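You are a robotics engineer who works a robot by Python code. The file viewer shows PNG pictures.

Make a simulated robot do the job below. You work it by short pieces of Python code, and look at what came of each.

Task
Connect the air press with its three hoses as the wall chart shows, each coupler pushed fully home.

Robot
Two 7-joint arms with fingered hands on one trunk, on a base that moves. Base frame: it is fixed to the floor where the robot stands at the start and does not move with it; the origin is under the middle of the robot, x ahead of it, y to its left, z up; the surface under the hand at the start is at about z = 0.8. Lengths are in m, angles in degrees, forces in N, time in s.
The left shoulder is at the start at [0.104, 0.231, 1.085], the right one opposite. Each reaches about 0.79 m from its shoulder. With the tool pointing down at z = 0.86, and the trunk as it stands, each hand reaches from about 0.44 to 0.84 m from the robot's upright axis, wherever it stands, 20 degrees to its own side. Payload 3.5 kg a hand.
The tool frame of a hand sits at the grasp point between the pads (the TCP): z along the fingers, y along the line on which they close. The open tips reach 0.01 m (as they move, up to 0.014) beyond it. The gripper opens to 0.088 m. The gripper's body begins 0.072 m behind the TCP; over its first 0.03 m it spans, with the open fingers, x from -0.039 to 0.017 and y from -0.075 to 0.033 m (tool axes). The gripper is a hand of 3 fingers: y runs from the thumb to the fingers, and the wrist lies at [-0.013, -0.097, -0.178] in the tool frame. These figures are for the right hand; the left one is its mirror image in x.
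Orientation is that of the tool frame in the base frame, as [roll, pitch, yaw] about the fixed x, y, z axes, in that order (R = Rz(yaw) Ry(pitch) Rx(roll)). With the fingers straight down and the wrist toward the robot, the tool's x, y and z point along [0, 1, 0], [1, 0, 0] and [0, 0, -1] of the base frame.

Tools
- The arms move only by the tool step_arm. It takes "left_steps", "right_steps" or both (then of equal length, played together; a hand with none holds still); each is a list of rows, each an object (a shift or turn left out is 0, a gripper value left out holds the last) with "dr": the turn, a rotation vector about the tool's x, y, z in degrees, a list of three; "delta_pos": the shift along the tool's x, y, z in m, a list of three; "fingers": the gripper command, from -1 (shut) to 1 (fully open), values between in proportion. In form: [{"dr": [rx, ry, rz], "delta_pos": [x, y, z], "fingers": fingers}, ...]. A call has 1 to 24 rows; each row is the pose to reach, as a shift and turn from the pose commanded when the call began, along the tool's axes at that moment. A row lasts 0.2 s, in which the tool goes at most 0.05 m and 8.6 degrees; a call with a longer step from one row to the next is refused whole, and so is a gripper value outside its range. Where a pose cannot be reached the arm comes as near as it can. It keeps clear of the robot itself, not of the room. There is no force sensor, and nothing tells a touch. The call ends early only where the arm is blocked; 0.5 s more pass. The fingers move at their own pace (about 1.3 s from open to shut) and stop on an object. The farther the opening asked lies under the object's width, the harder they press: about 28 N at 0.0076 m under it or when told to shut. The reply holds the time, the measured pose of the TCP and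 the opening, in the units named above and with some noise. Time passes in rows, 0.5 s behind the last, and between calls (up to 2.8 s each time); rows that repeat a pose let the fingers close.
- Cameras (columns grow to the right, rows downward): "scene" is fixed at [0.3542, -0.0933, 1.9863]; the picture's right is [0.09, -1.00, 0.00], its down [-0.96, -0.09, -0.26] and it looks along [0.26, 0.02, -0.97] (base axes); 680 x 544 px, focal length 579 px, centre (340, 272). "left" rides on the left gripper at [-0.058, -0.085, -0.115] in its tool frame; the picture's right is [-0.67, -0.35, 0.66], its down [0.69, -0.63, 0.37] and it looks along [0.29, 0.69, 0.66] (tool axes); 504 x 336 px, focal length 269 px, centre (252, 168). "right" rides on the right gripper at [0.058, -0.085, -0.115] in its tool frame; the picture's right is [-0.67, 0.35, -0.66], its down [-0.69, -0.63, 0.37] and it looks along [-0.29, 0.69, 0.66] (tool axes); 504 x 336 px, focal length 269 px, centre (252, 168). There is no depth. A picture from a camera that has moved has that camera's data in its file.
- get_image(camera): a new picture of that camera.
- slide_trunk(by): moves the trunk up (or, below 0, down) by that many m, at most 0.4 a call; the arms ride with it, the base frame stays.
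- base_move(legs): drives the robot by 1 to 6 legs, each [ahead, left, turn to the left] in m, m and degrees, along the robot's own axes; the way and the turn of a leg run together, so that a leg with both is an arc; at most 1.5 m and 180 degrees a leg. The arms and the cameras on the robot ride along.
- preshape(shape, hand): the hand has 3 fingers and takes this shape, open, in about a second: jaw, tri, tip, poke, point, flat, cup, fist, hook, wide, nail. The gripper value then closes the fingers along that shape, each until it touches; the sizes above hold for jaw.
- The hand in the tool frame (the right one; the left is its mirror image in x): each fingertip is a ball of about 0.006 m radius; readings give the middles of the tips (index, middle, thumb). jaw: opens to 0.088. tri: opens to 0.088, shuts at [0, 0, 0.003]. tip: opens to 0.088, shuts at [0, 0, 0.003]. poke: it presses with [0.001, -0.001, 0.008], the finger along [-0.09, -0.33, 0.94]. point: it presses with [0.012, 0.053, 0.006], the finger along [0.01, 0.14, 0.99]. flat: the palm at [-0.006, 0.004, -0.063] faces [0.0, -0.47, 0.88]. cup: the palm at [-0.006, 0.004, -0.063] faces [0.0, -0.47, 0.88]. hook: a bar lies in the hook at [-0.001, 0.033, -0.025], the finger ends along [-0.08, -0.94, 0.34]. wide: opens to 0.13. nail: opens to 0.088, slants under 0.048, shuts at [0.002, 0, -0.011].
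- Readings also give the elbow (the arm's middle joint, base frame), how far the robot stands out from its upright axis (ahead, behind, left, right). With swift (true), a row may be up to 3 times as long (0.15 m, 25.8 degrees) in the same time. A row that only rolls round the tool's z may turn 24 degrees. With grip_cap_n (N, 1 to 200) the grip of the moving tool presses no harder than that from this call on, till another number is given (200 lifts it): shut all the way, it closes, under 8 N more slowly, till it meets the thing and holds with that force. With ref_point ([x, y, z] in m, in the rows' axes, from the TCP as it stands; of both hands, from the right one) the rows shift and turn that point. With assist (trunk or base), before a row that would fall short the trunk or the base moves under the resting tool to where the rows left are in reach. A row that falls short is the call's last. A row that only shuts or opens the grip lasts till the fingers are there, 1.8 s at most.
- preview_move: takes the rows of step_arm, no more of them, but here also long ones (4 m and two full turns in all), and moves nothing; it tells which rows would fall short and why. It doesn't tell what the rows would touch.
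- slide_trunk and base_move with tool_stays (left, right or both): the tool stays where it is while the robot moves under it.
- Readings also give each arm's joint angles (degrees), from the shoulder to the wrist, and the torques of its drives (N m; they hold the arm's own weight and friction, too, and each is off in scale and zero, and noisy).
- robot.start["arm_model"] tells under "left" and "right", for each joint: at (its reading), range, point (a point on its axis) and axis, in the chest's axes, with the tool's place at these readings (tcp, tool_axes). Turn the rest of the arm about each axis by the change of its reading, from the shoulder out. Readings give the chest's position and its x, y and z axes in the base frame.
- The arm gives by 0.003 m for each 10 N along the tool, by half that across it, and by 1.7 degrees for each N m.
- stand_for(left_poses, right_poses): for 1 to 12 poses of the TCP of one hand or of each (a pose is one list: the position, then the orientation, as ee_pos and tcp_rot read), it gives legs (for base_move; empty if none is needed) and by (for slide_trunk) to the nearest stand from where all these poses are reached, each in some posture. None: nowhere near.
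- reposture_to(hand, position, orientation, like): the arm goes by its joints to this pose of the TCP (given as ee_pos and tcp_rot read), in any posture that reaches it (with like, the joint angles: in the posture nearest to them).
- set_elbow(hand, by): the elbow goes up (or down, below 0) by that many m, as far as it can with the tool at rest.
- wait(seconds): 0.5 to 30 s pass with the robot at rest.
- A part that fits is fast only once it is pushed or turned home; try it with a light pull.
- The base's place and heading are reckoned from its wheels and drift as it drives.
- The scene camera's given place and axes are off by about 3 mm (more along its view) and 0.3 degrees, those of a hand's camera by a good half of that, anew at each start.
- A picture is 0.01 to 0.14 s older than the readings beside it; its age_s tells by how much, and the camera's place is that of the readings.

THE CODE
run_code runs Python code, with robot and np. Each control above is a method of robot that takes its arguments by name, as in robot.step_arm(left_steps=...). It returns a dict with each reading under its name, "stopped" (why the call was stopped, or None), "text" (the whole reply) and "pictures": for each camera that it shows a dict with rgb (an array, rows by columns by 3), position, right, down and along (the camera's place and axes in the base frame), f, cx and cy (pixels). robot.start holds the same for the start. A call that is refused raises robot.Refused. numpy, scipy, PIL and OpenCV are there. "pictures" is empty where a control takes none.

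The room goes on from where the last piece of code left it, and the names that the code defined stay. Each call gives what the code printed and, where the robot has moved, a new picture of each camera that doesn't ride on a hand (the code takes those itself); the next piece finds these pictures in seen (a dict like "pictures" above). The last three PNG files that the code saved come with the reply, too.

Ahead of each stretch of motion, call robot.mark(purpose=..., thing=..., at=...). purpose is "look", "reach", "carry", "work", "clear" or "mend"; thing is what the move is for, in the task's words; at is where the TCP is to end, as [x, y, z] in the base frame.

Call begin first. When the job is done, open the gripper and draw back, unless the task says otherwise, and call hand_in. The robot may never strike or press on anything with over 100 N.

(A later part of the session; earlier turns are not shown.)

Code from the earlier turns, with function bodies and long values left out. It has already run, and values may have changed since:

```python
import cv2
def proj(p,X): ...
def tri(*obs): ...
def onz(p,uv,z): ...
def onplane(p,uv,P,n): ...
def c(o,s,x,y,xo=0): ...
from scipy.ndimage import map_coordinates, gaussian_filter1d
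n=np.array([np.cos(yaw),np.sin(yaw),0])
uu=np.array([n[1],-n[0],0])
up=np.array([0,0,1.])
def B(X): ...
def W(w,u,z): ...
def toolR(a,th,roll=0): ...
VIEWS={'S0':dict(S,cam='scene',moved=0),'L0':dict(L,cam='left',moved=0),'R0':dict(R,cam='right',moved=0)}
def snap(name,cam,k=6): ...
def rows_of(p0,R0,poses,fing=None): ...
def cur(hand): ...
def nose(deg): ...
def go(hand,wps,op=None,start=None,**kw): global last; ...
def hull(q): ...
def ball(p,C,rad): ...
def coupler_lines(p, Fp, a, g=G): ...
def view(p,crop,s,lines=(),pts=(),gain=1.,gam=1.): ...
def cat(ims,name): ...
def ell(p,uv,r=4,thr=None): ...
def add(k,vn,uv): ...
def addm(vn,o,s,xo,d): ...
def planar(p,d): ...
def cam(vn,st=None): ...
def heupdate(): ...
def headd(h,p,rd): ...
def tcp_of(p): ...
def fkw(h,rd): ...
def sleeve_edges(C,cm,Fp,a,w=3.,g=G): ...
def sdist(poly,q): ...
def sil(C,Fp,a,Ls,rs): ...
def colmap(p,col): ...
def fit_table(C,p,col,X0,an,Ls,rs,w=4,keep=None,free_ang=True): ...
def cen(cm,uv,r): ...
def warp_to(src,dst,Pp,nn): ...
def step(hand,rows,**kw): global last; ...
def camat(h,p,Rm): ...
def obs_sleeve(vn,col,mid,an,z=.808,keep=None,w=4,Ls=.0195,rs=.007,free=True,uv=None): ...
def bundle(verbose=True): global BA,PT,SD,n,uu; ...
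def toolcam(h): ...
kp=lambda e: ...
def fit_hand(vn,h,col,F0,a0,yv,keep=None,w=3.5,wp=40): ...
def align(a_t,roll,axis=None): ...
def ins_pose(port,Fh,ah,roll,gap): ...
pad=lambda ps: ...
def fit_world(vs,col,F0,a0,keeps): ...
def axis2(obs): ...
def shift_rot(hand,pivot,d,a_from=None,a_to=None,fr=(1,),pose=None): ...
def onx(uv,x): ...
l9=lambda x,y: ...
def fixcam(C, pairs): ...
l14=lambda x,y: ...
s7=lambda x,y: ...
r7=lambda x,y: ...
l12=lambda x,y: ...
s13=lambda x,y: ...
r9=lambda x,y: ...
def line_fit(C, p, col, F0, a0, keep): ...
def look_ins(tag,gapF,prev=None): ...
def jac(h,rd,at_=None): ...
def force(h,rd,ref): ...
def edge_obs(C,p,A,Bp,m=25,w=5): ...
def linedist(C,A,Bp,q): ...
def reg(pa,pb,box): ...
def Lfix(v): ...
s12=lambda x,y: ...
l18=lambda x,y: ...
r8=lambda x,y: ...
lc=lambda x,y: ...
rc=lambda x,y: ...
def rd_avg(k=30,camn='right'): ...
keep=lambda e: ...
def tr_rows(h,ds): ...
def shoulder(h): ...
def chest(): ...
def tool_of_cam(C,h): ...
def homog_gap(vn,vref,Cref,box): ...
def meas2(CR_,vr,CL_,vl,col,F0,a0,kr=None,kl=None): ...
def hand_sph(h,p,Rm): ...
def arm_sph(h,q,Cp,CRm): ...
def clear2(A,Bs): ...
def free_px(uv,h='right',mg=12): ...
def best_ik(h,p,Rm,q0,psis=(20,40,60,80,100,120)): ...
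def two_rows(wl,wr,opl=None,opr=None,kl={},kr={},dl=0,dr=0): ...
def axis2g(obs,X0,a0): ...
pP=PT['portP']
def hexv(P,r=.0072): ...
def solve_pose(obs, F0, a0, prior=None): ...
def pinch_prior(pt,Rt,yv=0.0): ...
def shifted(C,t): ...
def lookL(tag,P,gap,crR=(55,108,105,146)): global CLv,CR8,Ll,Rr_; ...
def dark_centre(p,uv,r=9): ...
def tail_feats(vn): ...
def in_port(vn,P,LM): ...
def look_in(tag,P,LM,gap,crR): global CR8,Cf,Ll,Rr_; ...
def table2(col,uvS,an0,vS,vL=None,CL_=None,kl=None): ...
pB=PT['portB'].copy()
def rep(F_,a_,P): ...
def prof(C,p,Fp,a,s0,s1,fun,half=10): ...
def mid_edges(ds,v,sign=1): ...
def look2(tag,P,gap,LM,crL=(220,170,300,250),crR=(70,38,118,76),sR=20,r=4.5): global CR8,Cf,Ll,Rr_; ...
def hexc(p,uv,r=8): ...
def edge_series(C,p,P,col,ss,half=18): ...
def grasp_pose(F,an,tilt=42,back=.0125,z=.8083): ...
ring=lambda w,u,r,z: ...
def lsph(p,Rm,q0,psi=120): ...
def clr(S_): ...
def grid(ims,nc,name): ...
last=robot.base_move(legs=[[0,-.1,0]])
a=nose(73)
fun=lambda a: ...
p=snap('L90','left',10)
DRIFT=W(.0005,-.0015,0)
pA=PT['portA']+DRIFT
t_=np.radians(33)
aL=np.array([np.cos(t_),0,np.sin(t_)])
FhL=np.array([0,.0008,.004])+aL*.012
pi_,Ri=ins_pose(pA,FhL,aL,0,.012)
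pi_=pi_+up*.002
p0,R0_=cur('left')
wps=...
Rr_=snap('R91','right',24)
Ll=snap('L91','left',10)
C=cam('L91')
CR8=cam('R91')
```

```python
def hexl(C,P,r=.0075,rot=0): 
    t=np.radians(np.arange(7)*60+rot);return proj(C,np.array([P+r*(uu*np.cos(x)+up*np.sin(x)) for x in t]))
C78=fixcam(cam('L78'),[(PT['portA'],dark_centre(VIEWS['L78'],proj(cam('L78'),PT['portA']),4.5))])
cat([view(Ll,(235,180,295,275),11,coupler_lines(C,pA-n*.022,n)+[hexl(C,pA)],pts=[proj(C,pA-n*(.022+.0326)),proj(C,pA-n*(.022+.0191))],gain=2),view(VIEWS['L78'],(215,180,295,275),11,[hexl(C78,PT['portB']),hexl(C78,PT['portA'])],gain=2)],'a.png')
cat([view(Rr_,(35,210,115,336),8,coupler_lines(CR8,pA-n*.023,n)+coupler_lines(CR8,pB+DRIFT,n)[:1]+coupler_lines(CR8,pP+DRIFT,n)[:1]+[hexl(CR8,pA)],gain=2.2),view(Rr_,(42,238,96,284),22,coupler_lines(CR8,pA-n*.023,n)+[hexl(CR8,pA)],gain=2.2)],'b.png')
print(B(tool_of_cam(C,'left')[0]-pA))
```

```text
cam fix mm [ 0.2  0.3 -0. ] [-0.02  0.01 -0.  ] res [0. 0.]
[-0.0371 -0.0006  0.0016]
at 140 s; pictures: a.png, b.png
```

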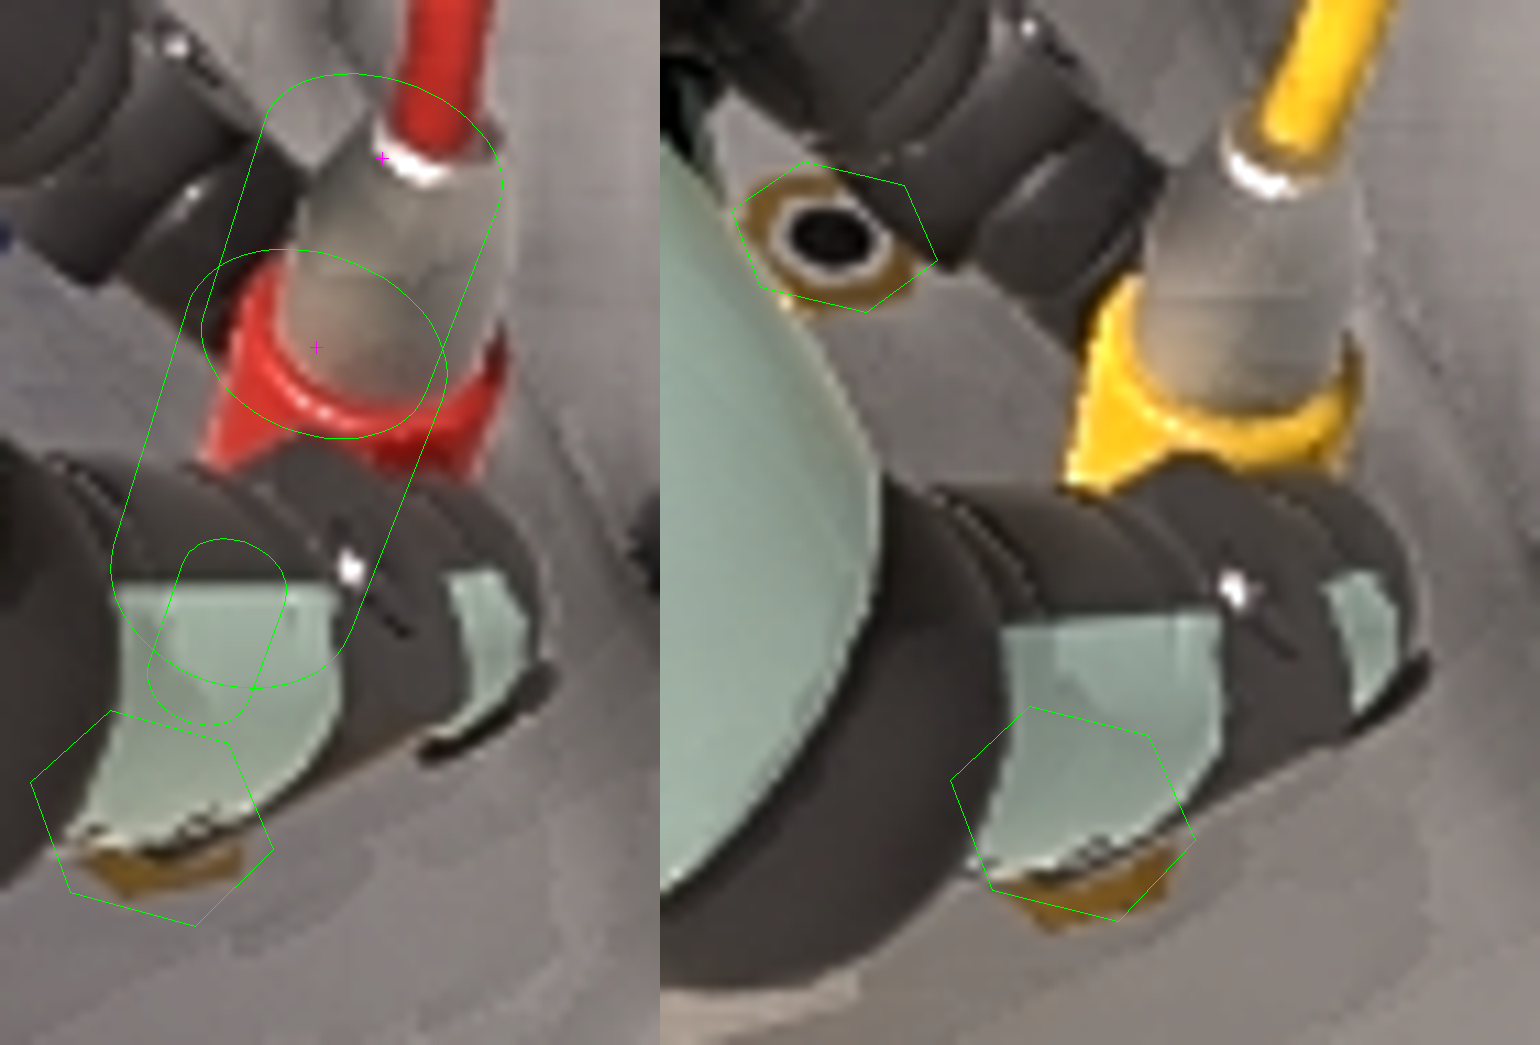

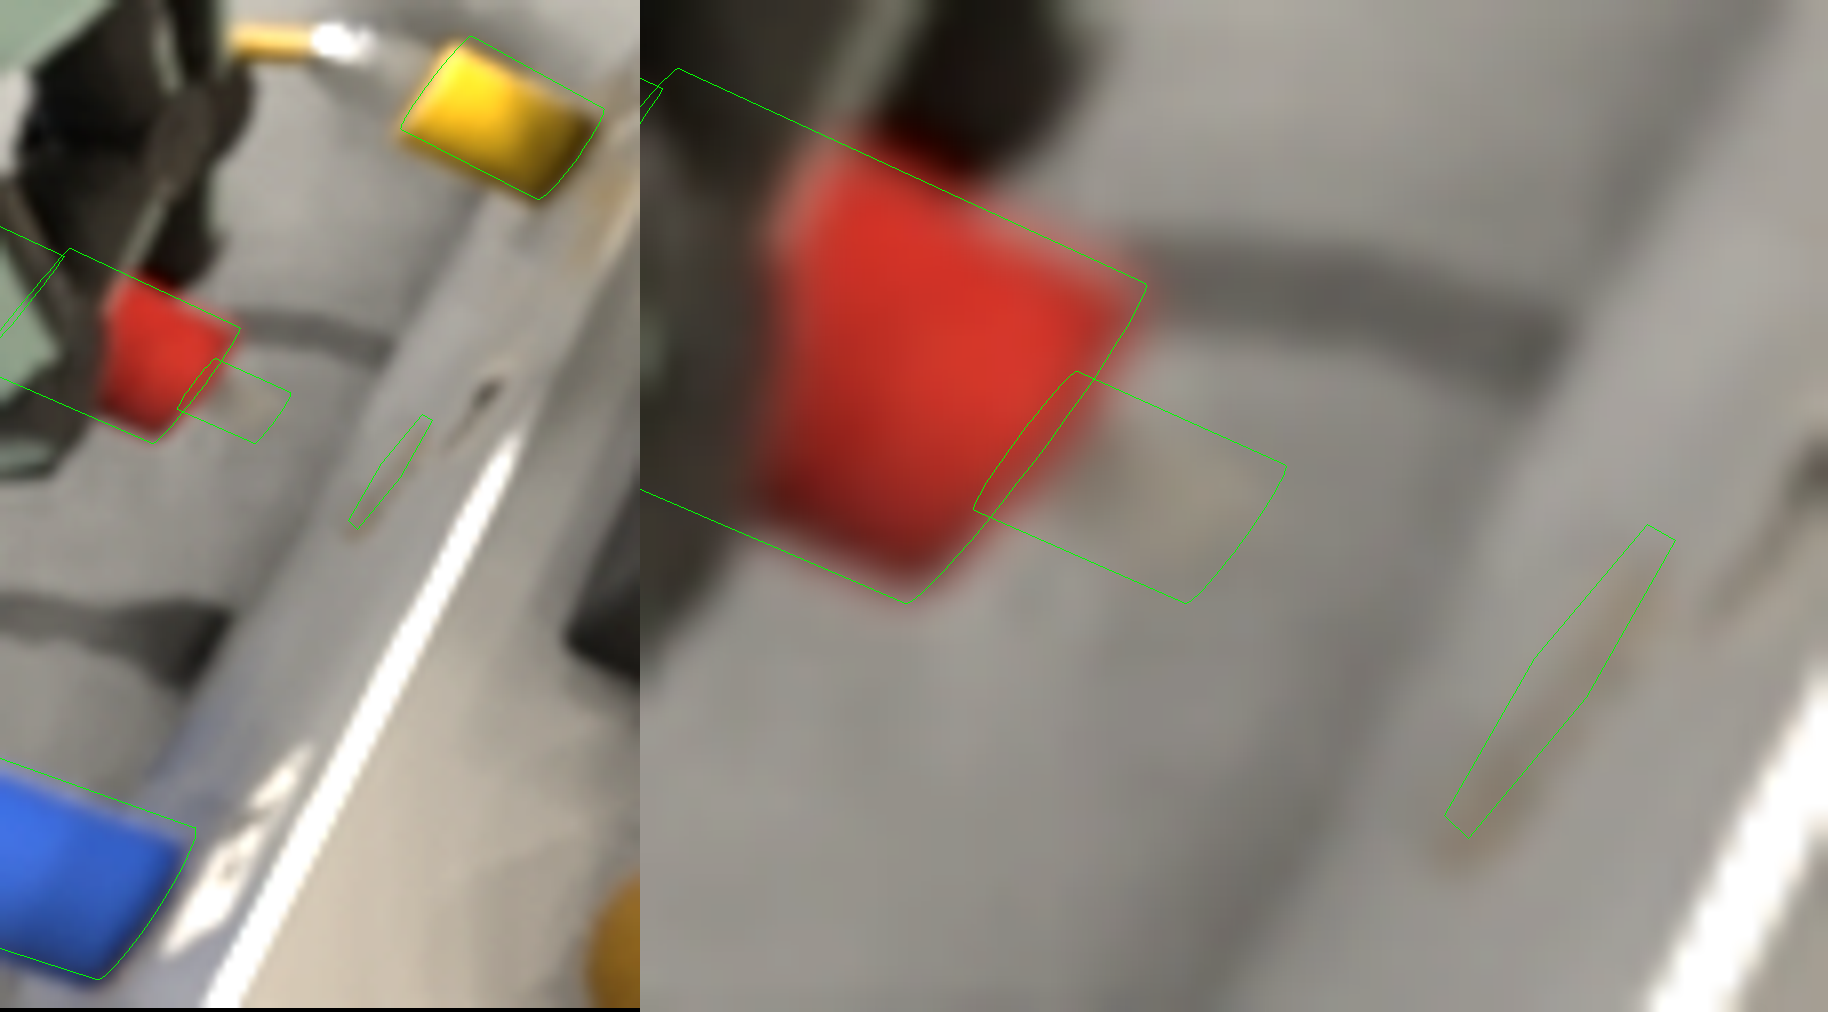

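```python
Cf=fixcam(C,[(pA,proj(C,pA)+[-.1,-3.1])])
hA=hexc(Rr_,proj(CR8,pA)+[0,1.6],9.5);print(hA-proj(CR8,pA))
CRA=shifted(CR8,[.1,1.6])
Fm=pA-n*.0225
for s0,s1 in ((-.008,-.006),(-.005,-.003),(-.003,-.0015)):
    ds,v,e=prof(CRA,Rr_,Fm,n,s0,s1,lambda a:a[...,0]-a[...,1],half=12);m_=mid_edges(ds,v,1);print('R sleeve',np.round(m_,2),round(np.mean(m_),2))
ds,v,e=prof(CRA,Rr_,Fm,n,.003,.007,lambda a:a[...,0]-a[...,2],half=6);print('R nipple',(ds*np.clip(v-np.median(v),0,None)).sum()/np.clip(v-np.median(v),0,None).sum())
print(edge_series(Cf,Ll,Fm,'r',[-.017,-.016,-.015,-.014],half=20))
def sens(Cc,P):
    q=proj(Cc,P);t=proj(Cc,P+n*.001)-q;t/=np.linalg.norm(t);e=np.array([-t[1],t[0]])
    return np.round([[(proj(Cc,P+d*.001)-q)@x for d in (n,uu,up)] for x in (e,t)],2)
print('R across/along (w,u,z)',sens(CRA,Fm).tolist(),'L',sens(Cf,Fm-n*.02).tolist())
pt,Rt=tool_of_cam(Cf,'left');print('tcp',B(pt-pA))
obs=[(Cf,-.0326,c((235,180),11,437,137),.3,.6),(Cf,-.0191,c((235,180),11,385,325),.3,.6),(CRA,0,c((42,238),22,1028,445,640),.2,.3),(CRA,.0065,c((42,238),22,1190,500,640),.4,1.5)]
F_,a_=solve_pose(obs,Fm,n,pinch_prior(pt,Rt,.0003));rep(F_,a_,pA);print(Rt.T@(F_-pt),Rt.T@a_)
```

```text
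cam fix mm [ 0.1  1.6 -0.5] [-0.08  0.   -0.  ] res [0.  0.1]
[0.6894 1.2194]
R sleeve [-10.27   6.02] -2.13
R sleeve [-9.78  5.86] -1.96
R sleeve [-9.78  4.53] -2.62
R nipple -1.9012192826320005
[[-17.   -18.41   6.59  -5.91]
 [-16.   -18.26   6.36  -5.95]
 [-15.   -18.22   6.09  -6.07]
 [-14.   -18.44   5.94  -6.25]]
R across/along (w,u,z) [[0.0, 1.14, -0.6], [1.2, -0.2, 0.25]] L [[0.0, 1.06, 1.45], [1.29, -1.01, 0.72]]
tcp [-0.0361 -0.0021  0.0019]
res [-0.7  0.1  0.4 -0.2  0.2  0.7 -0.1 -1.5 -0.6 -1. ]
front-port mm [-23.2  -3.1  -3.5] tip [-14.4  -3.3  -4. ] yaw 1.5 pitch -3.0
[ 0.0079 -0.001   0.0115] [ 0.8106 -0.0229  0.5852]
at 140 s; pictures: none, as the robot has not moved
```

```python
REFL=[last];pt,Rt=cur('left');Fnow=pA+W(-.0228,-.003,-.0026)
robot.mark(purpose='work',thing='red hose coupler into valve A',at=[float(v) for v in pt+W(.028,.003,.0025)])
rows=shift_rot('left',Fnow,W(.016,.003,.0028),nose(1.0),n,fr=((.6,.2),(1,.5),(1,.8),(1,1)))
step('left',rows,grip_cap_n=10);print('F',force('left',last,REFL))
RREF=('R91',CRA,(20,295,85,336))
def look3(tag,P,gap,crL=(230,160,310,250),crR=(50,243,104,289),sR=20):
    global Rr_,Ll,Cf,CR8
    Rr_=snap('R'+tag,'right',24);Ll=snap('L'+tag,'left',10);Cf=shifted(cam('L'+tag),LSH)
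    t=reg(VIEWS[RREF[0]],Rr_,RREF[2]);CR8=shifted(RREF[1],t)
    print('reg',t.round(2),'tcp-port raw',B(tool_of_cam(cam('L'+tag),'left')[0]-P).round(4))
    cat([view(Ll,crL,10,coupler_lines(Cf,P-n*gap,n),pts=[proj(Cf,P-n*(gap+.0326)),proj(Cf,P-n*(gap+.0191))],gain=2),view(Rr_,crR,sR,coupler_lines(CR8,P-n*gap,n),pts=[proj(CR8,P)],gain=2.2)],'a.png')
LSH=np.array([0,-2.6])
look3('92',pA,.0075)
for s0,s1 in ((-.008,-.006),(-.005,-.003)):
    ds,v,e=prof(CR8,Rr_,pA-n*.0075,n,s0,s1,lambda a:a[...,0]-a[...,1],half=12);m_=mid_edges(ds,v,1);print('R sleeve',np.round(m_,2),round(np.mean(m_),2))
print(edge_series(Cf,Ll,pA-n*.0075,'r',[-.017,-.016,-.015,-.014],half=20))
```

```text
t 141.5 stopped None left B [ 0.6917 -0.0722  0.8445] rot [179.7, -33.2, -16.2] open 0.0026 
 tips [[0.0007, 0.0107, 0.0049], [0.0065, -0.0031, -0.0467], [-0.0006, -0.0107, 0.0033]] 
 q [112.3, 55.9, -111.1, 107.1, 59.2, -15.7, 7.7] elbow [ 0.482 -0.385  1.152] tq [9.13, 4.37, 5.08, -1.22, -0.01, -0.14, -0.18] chest [0.165, -0.0309, 1.0677]
F [ 2.3  0.1 -0.7]
reg [0.06 0.15] tcp-port raw [-0.0212  0.003   0.0066]
R sleeve [-8.79  7.76] -0.51
R sleeve [-8.26  7.05] -0.6
[[-17.    -6.72  18.21   5.75]
 [-16.    -6.64  18.05   5.7 ]
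 [-15.    -6.47  17.86   5.69]
 [-14.    -6.91  17.67   5.38]]
at 142 s; pictures: scene, a.png
```

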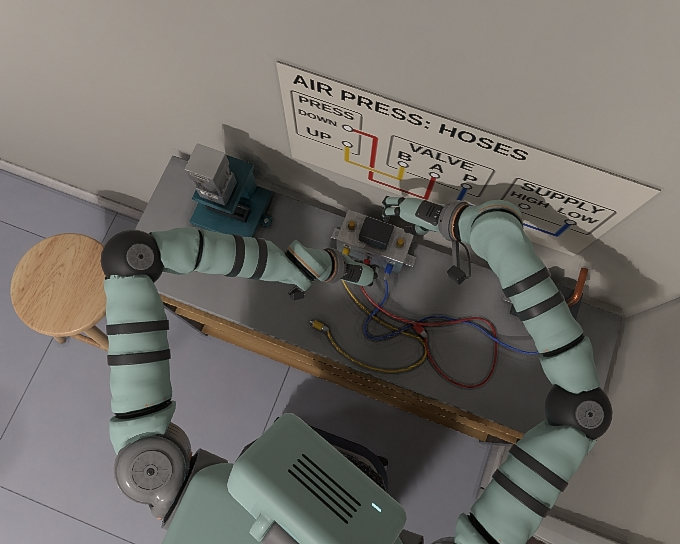

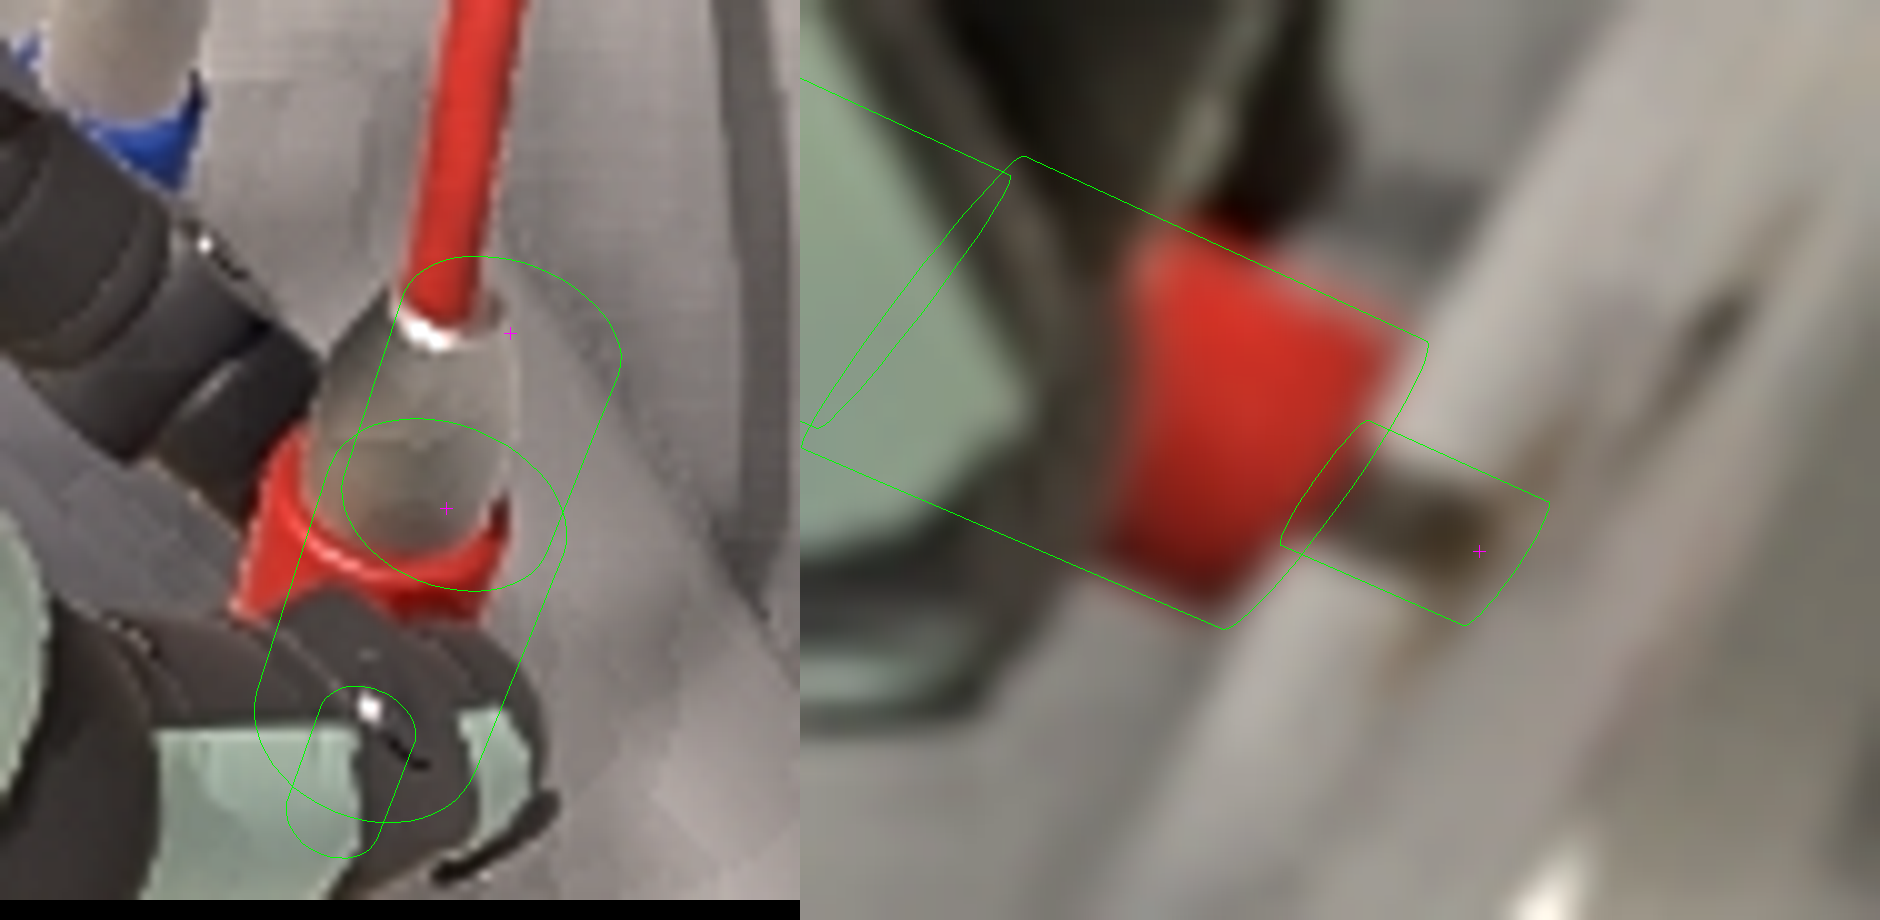

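```python
def patch_match(pr,Cr,pc,Cc,X,nrm,half=9,rng_=8):
    # where the surface patch round X (seen in the reference picture) lies in the current one
    u0=proj(Cc,X);yy,xx=np.mgrid[-half:half+1,-half:half+1];U=np.stack([xx+u0[0],yy+u0[1]],-1).reshape(-1,2)
    D=Cc['along']+np.outer((U[:,0]-Cc['cx'])/Cc['f'],Cc['right'])+np.outer((U[:,1]-Cc['cy'])/Cc['f'],Cc['down'])
    Pw=Cc['position']+D*(((X-Cc['position'])@nrm)/(D@nrm))[:,None];Ur=proj(Cr,Pw)
    A=np.stack([map_coordinates(cv2.GaussianBlur(pr['rgb'][...,k].astype(float),(0,0),.7),[Ur[:,1]-.5,Ur[:,0]-.5],order=1,mode='nearest') for k in range(3)],1);A=A-A.mean(0)
    Bc=[cv2.GaussianBlur(pc['rgb'][...,k].astype(float),(0,0),.7) for k in range(3)]
    def sc(t):
        Bv=np.stack([map_coordinates(b,[U[:,1]-.5+t[1],U[:,0]-.5+t[0]],order=1,mode='nearest') for b in Bc],1);Bv=Bv-Bv.mean(0);return -(A*Bv).sum()/np.sqrt((A*A).sum()*(Bv*Bv).sum())
    g=[(sc((x,y)),x,y) for x in range(-rng_,rng_+1) for y in range(-rng_,rng_+1)];_,x,y=min(g)
    from scipy.optimize import minimize
    s=minimize(sc,[x,y],method='Nelder-Mead',options=dict(initial_simplex=np.array([[x,y],[x+.5,y],[x,y+.5]]),xatol=.02,fatol=1e-5));return u0+s.x,-s.fun,s.x
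C91=fixcam(cam('L91'),[(pA,proj(cam('L91'),pA)+[-.1,-3.1])]);C=cam('L92')
Xy=onplane(C91,c((150,60),4,607,945),pB+DRIFT-n*.0326,n);Xb=onplane(C91,c((150,60),4,345,428),pP+DRIFT-n*.0326,n)
Xl=onplane(C91,c((150,60),4,385,1052),pA+n*.001,n)
print(B(Xy-pB-DRIFT),B(Xb-pP-DRIFT))
LMS=[(Xy,n),(Xl,n)];pairs=[]
for X,nr in LMS:
    uv,s_,t=patch_match(VIEWS['L91'],C91,Ll,C,X,nr,half=8);print(uv.round(1),round(s_,3),t.round(2));pairs.append((X,uv))
cat([view(Ll,(150,60,400,336),4,pts=[u for _,u in pairs]+[proj(C,Xb)],gain=2)],'a.png')
```

```text
cam fix mm [ 0.1  1.6 -0.5] [-0.08  0.   -0.  ] res [0.  0.1]
[-0.0326  0.0002 -0.0019] [-0.0326 -0.0004 -0.0006]
[323.7 282.2] 0.994 [-5.09 -4.22]
[262.  314.3] 0.781 [-3.68 -3.87]
at 142 s; pictures: a.png
```

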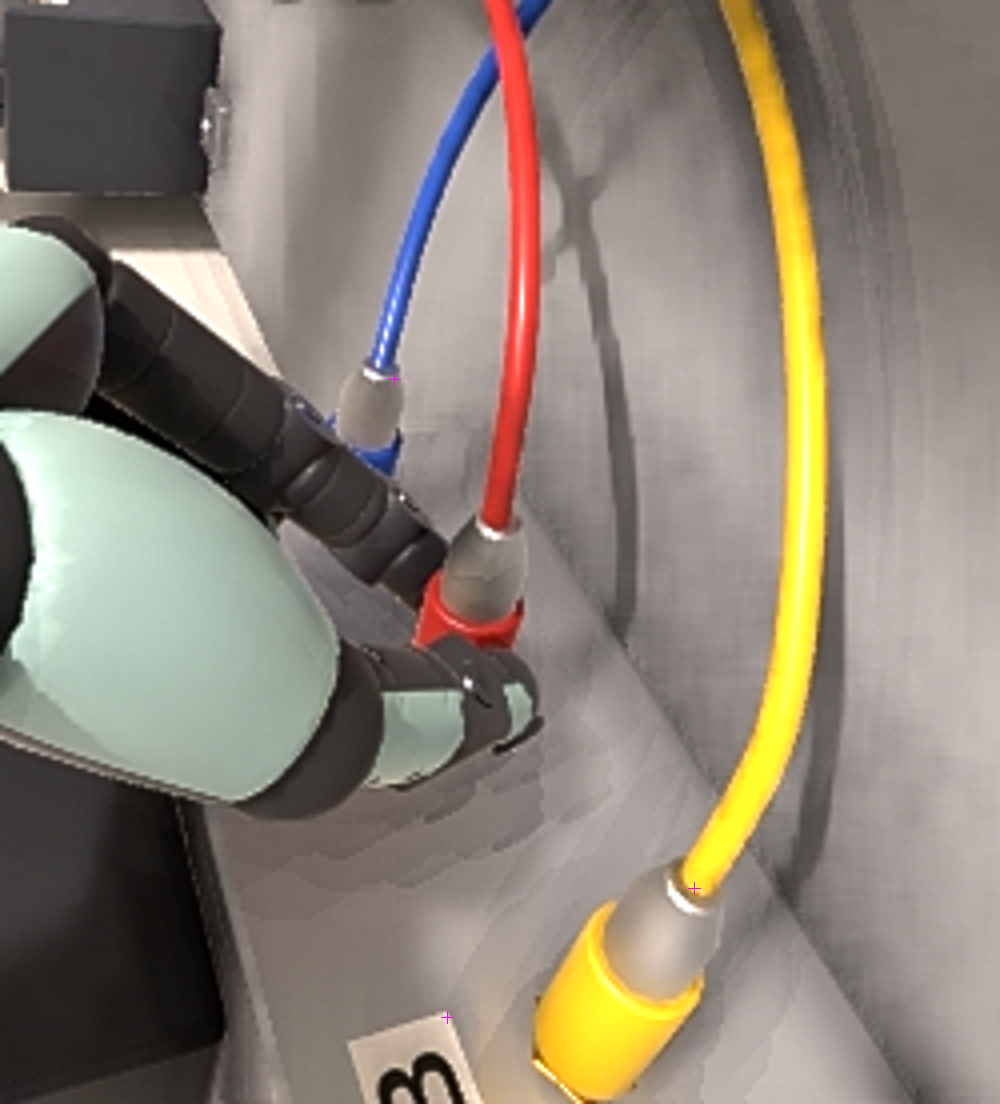

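```python
step('left',tr_rows('left',[(.003,0,-.0006),(.006,-.0002,-.0012),(.009,-.0004,-.0016),(.011,-.0005,-.0018)]),grip_cap_n=12);print('F',force('left',last,REFL))
def look4(tag,P,gap,ref,LMS,crL=(230,160,310,250),crR=(50,243,104,289),sR=20,col='r'):
    global Rr_,Ll,Cf,CR8
    Rr_=snap('R'+tag,'right',24);Ll=snap('L'+tag,'left',10);C=cam('L'+tag);pairs=[]
    for X,nr in LMS:
        u0=proj(C,X)
        if not(12<u0[0]<492 and 12<u0[1]<324): continue
        uv,s_,t=patch_match(VIEWS[ref[0]],ref[1],Ll,C,X,nr,half=8);print('lm',round(s_,3),t.round(2))
        if s_>.85:pairs.append((X,uv))
    Cf=fixcam(C,pairs) if pairs else C
    t=reg(VIEWS[RREF[0]],Rr_,RREF[2]);CR8=shifted(RREF[1],t)
    print('reg',t.round(2),'tcp-port',B(tool_of_cam(Cf,'left')[0]-P).round(4))
    cat([view(Ll,crL,10,coupler_lines(Cf,P-n*gap,n),pts=[proj(Cf,P-n*(gap+.0326)),proj(Cf,P-n*(gap+.0191))],gain=2),view(Rr_,crR,sR,coupler_lines(CR8,P-n*gap,n),pts=[proj(CR8,P)],gain=2.2)],'a.png')
    print(edge_series(Cf,Ll,P-n*gap,col,[-.017,-.015,-.013],half=20)[:,3])
C92=fixcam(cam('L92'),pairs+[(Xb,c((150,60),4,381,368))]);LMS=[(Xy,n),(Xb,n),(Xl,n)]
look4('93',pA,.002,('L92',C92),LMS)
```

```text
t 142.9 stopped None left B [ 0.6981 -0.0724  0.8436] rot [179.8, -32.9, -16.6] open 0.0028 
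 tips [[-0.0011, 0.0101, 0.0035], [0.007, -0.0024, -0.0494], [-0.0022, -0.01, 0.0033]] 
 q [114.2, 54.2, -114.3, 104.5, 61.4, -12.0, 5.1] elbow [ 0.485 -0.381  1.161] tq [10.88, 5.37, 4.65, -4.04, -0.4, -0.84, -0.57] chest [0.1628, -0.0308, 1.0682]
F [10.5  0.2 -2. ]
cam fix mm [ 1.8  1.4 -0.2] [-0.11  0.07  0.04] res [ 0.3 -0.1 -0.4  0.   0.2  0.2]
lm 0.993 [-0.25 -2.91]
lm 0.972 [-0.45 -1.87]
lm 0.934 [-0.52 -2.92]
cam fix mm [ 0.1  1.1 -0. ] [-0.06  0.04 -0.01] res [-0.2 -0.1  0.1 -0.1  0.1  0.2]
reg [1.2  0.92] tcp-port [-0.0138  0.0012  0.0038]
[-0.22 -0.32  2.41]
at 143 s; pictures: scene, a.png
```

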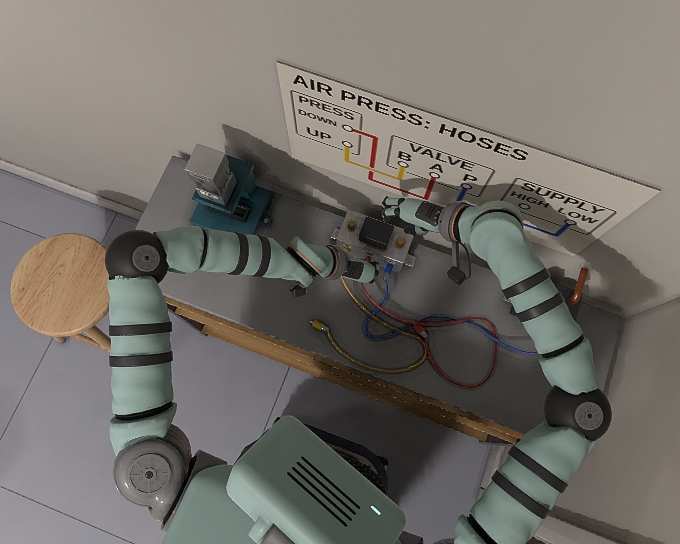

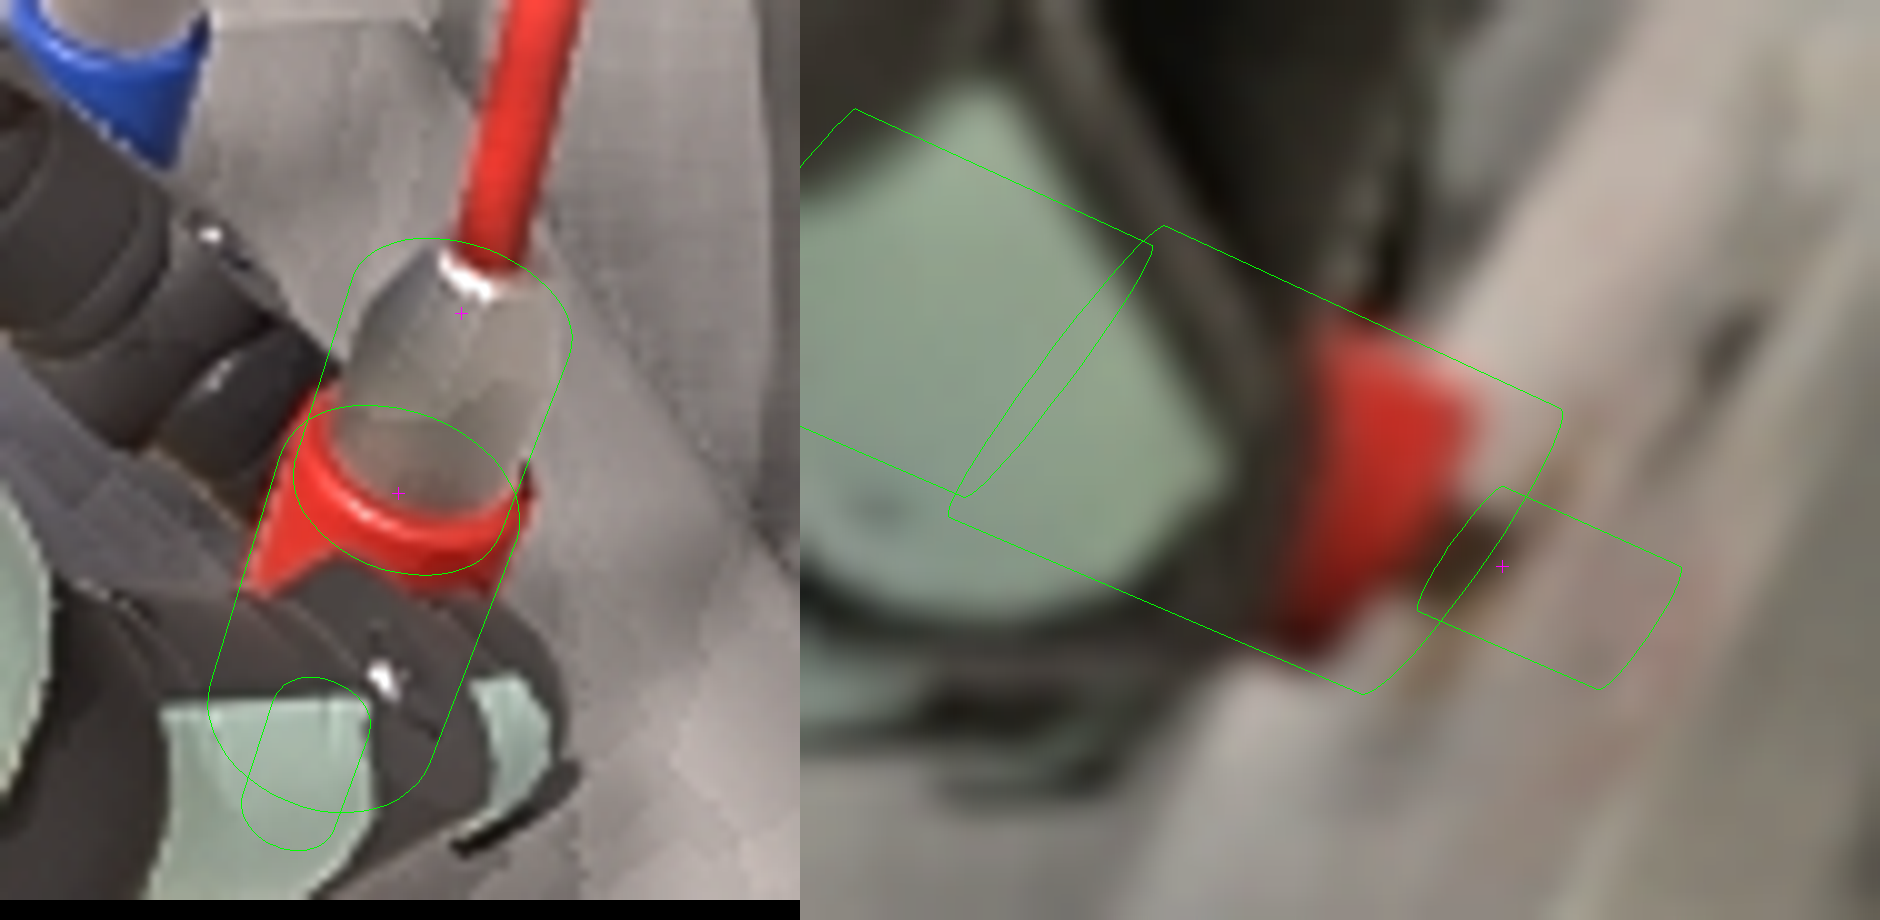

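```python
step('left',tr_rows('left',[(.001,0,0),(.004,-.0002,-.0002),(.007,-.0004,-.0004),(.010,-.0006,-.0006)]),grip_cap_n=20);print('F',force('left',last,REFL))
look4('94',pA,.000,('L92',C92),LMS)
```

```text
t 144.2 stopped None left B [ 0.7047 -0.0737  0.8438] rot [179.6, -32.7, -16.6] open 0.0028 
 tips [[-0.0024, 0.0098, 0.0041], [0.007, -0.0024, -0.0494], [-0.0042, -0.0096, 0.0031]] 
 q [117.0, 52.2, -118.5, 102.1, 63.8, -7.8, 3.0] elbow [ 0.488 -0.362  1.169] tq [10.74, 5.7, 4.16, -6.75, -0.44, -1.12, -0.77] chest [0.1605, -0.0296, 1.0704]
F [17.9  2.3 -5.5]
lm 0.99 [-3.42 -1.48]
lm 0.964 [-1.43  0.57]
lm 0.872 [-2.79 -2.05]
cam fix mm [ 0.8  0.1 -1.6] [ 0.04  0.04 -0.06] res [-0.3 -0.  -0.  -0.3  0.4  0.3]
reg [1.75 1.5 ] tcp-port [-0.0064  0.0006  0.0045]
[0.09 0.21 0.21]
at 144 s; pictures: scene, a.png
```

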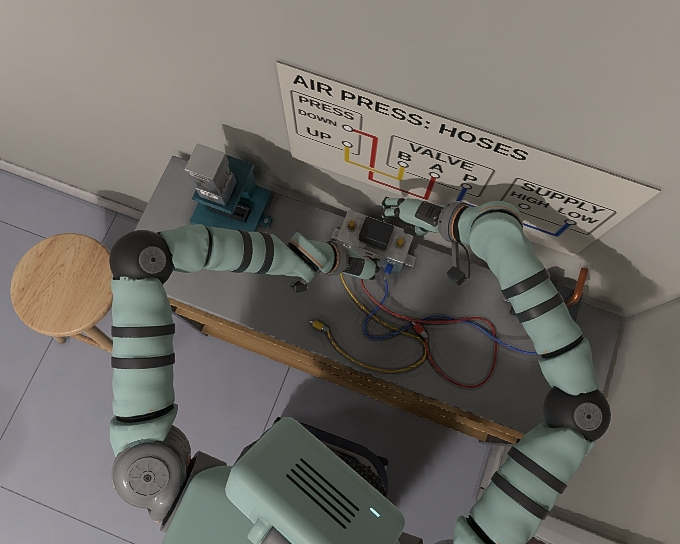

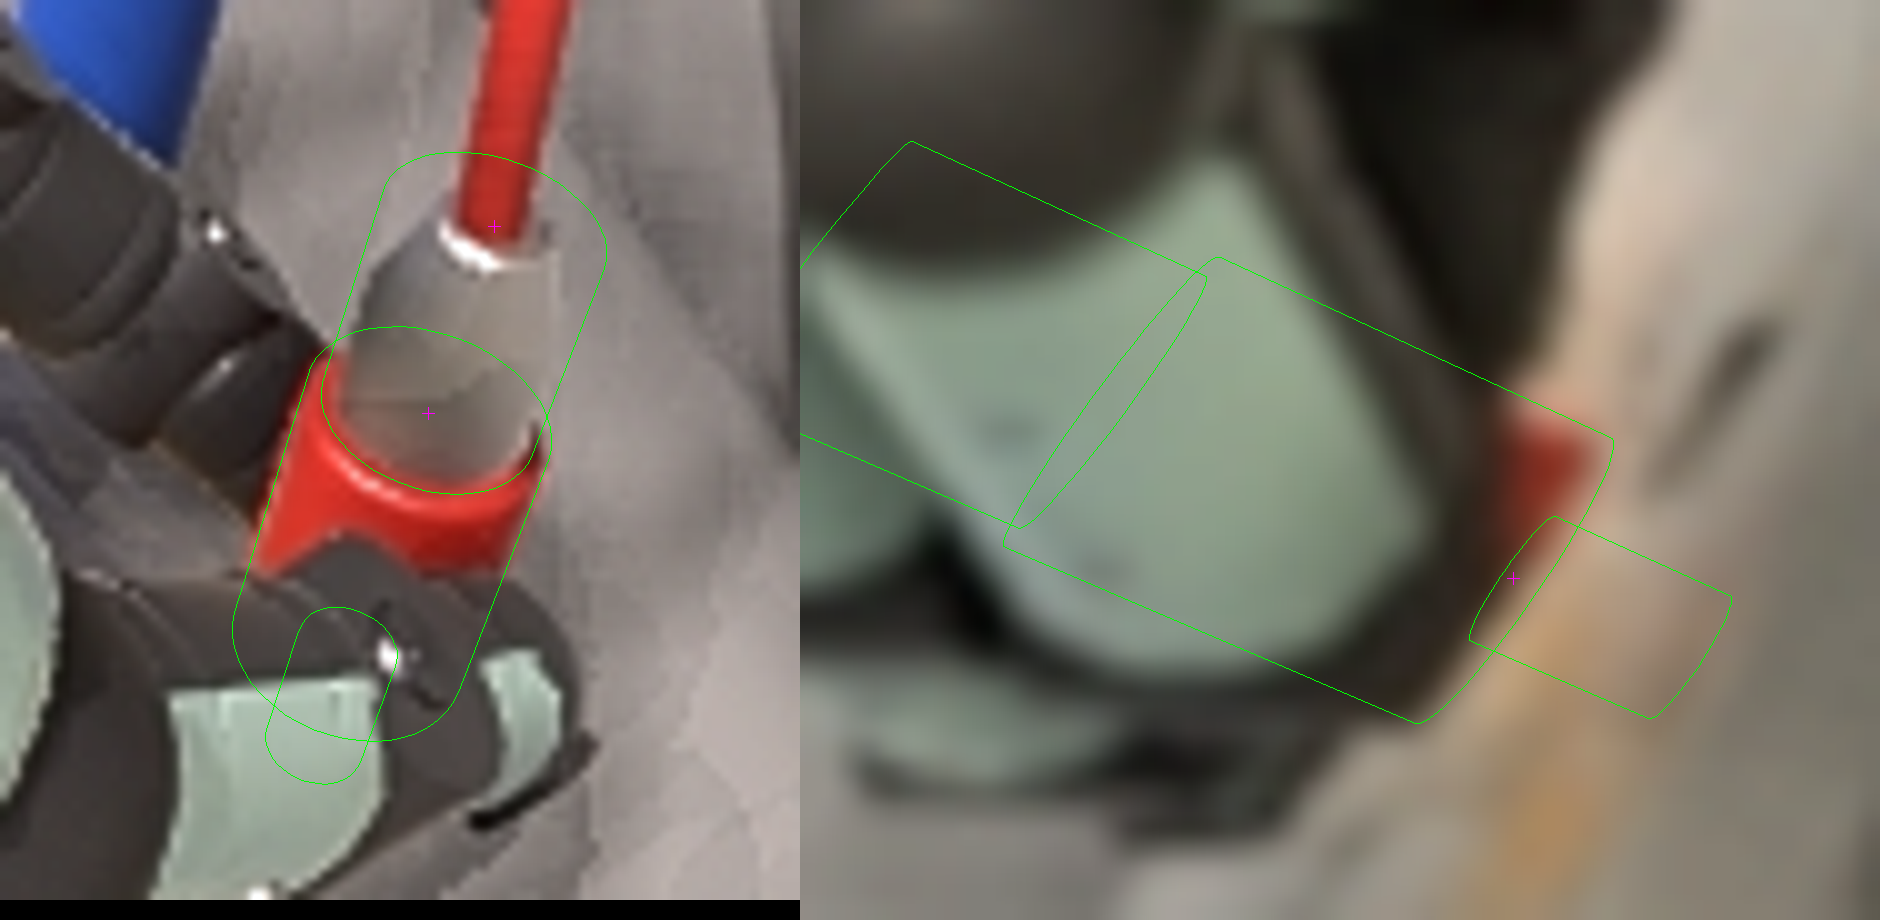

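```python
step('left',tr_rows('left',[(-.004,.0002,.0003),(-.009,.0004,.0007),(-.014,.0006,.001),(-.0175,.0007,.0012)]));print('F',force('left',last,REFL))
look4('95',pA,.000,('L92',C92),LMS)
```

```text
t 145.4 stopped None left B [ 0.6992 -0.0746  0.8412] rot [179.9, -33.2, -16.3] open 0.0022 
 tips [[-0.0003, 0.0101, 0.0037], [0.007, -0.0024, -0.0494], [0.0001, -0.009, 0.0032]] 
 q [112.7, 55.3, -112.0, 105.8, 59.8, -14.5, 6.4] elbow [ 0.484 -0.38   1.157] tq [7.56, 1.49, 3.85, 2.86, 0.67, 0.74, 0.34] chest [0.1672, -0.0318, 1.0686]
F [-8.3  0.4 -1.4]
lm 0.987 [-2.13 -6.47]
lm 0.97 [-1.16 -3.55]
lm 0.951 [-1.68 -6.08]
cam fix mm [ 0.6  2.1 -0.7] [-0.08  0.04 -0.01] res [-0.1 -0.   0.1 -0.   0.1  0.2]
reg [-1.5  -0.52] tcp-port [-0.0124 -0.0004  0.0026]
[-2.26 -1.84 -1.48]
at 146 s; pictures: scene, a.png
```

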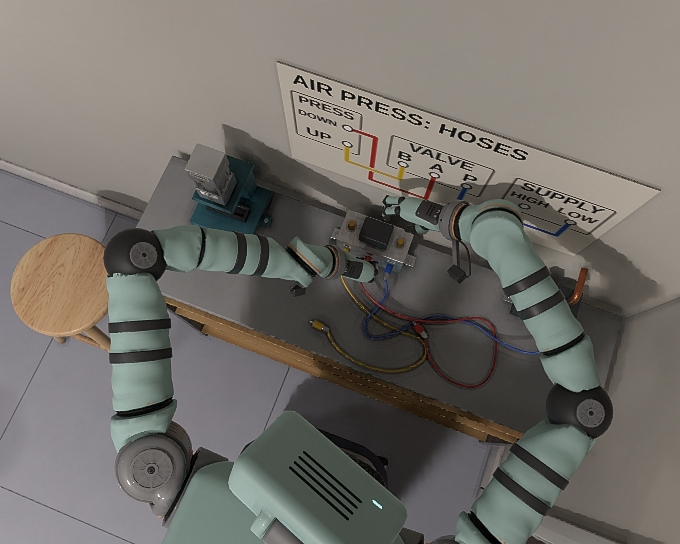

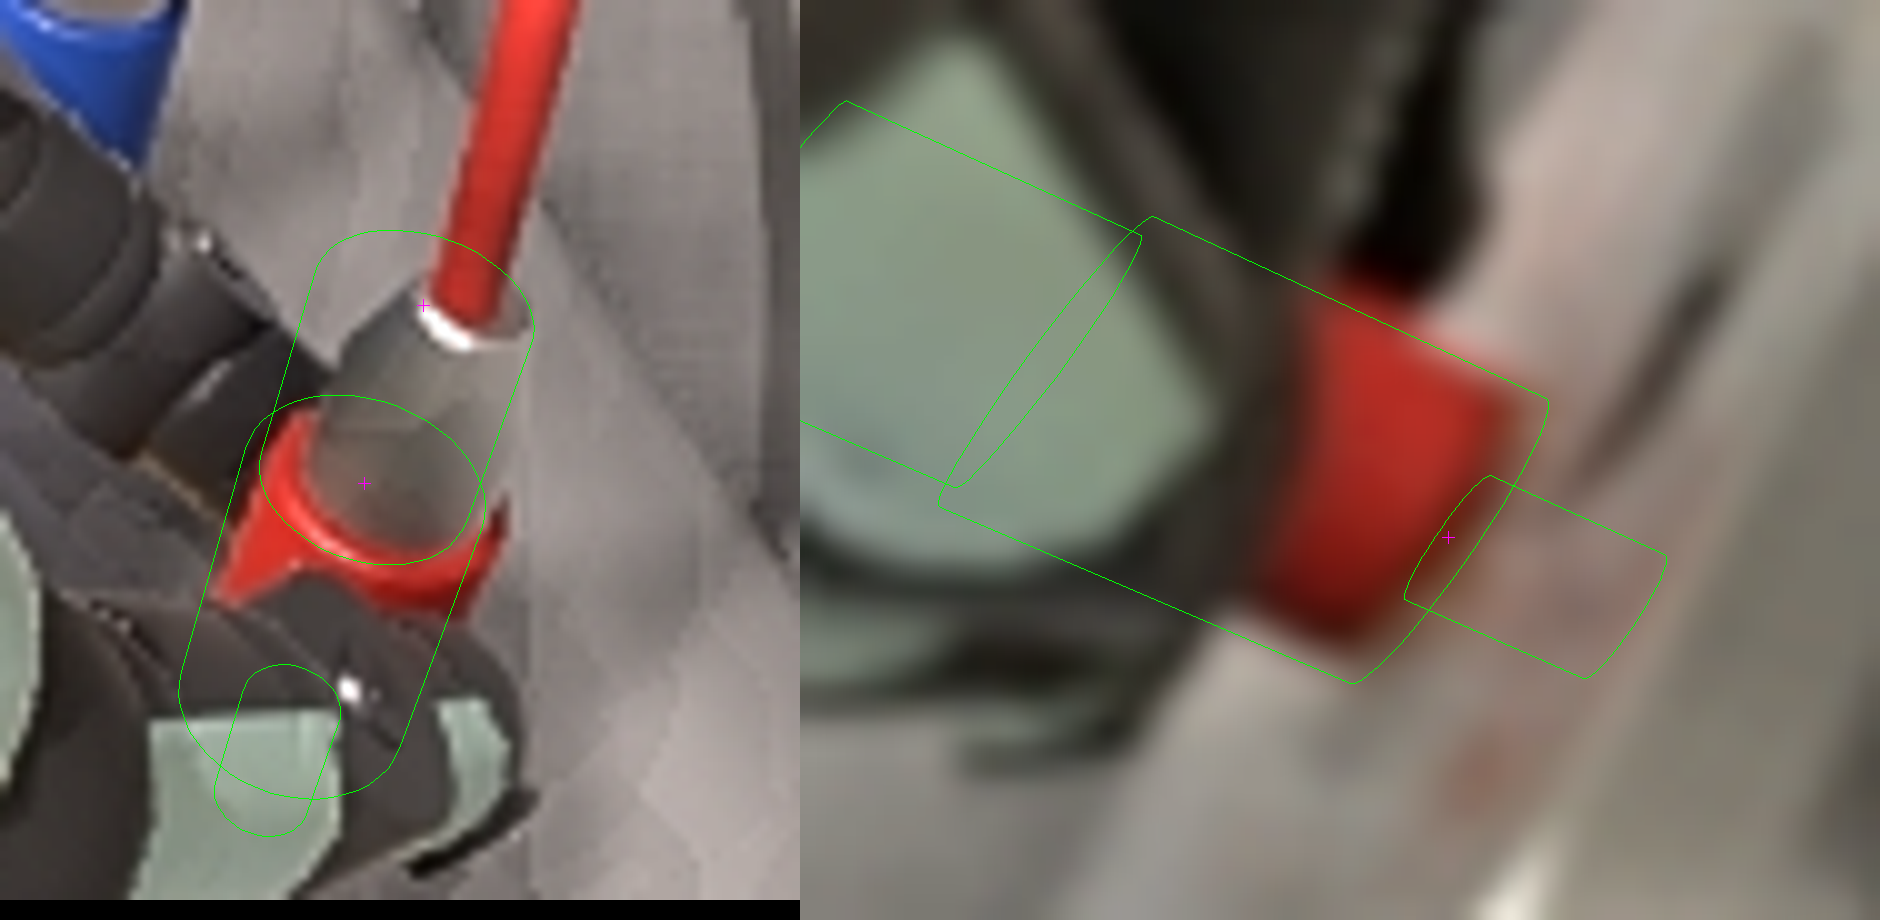

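```python
S=snap('S95','scene',16);Cs=cam('S95')
for vn in ('S74','S83','S95'):
    X,an,e,m=fit_table(cam(vn),VIEWS[vn],'y',W(.5465,-.1325,.8075),86,.0191,.0069,w=2.5);print(vn,B(X).round(4),round(an,1),round(m,2))
Xs,ans=X,an
CL=cam('L75');X2,an2,e,m=fit_table(CL,VIEWS['L75'],'y',onz(CL,c((270,160),7,395,840),.8065),75,.0191,.0069,w=6,keep=lambda e:e[:,1]>255);print('L75',B(X2),an2,m)
cat([view(S,(295,305,355,355),14,coupler_lines(Cs,Xs,nose(ans)),gain=1.6),view(S,(330,255,520,400),5,gain=1.6)],'a.png')
print(c((270,160),7,566,625),B(tri((CL,c((270,160),7,560,622)),(cam('S74'),proj(cam('S74'),Xs-nose(ans)*.0326)))[0]))
```

```text
S74 [ 0.5469 -0.1322  0.8075] 86.0 0.2
S83 [ 0.5461 -0.1324  0.8075] 84.2 0.17
S95 [ 0.5468 -0.1322  0.8075] 80.5 0.19
L75 [ 0.5472 -0.1291  0.8065] 84.99646988998697 0.14042028217254823
[350.8571 249.2857] [ 0.5439 -0.0997  0.8045]
at 146 s; pictures: a.png
```

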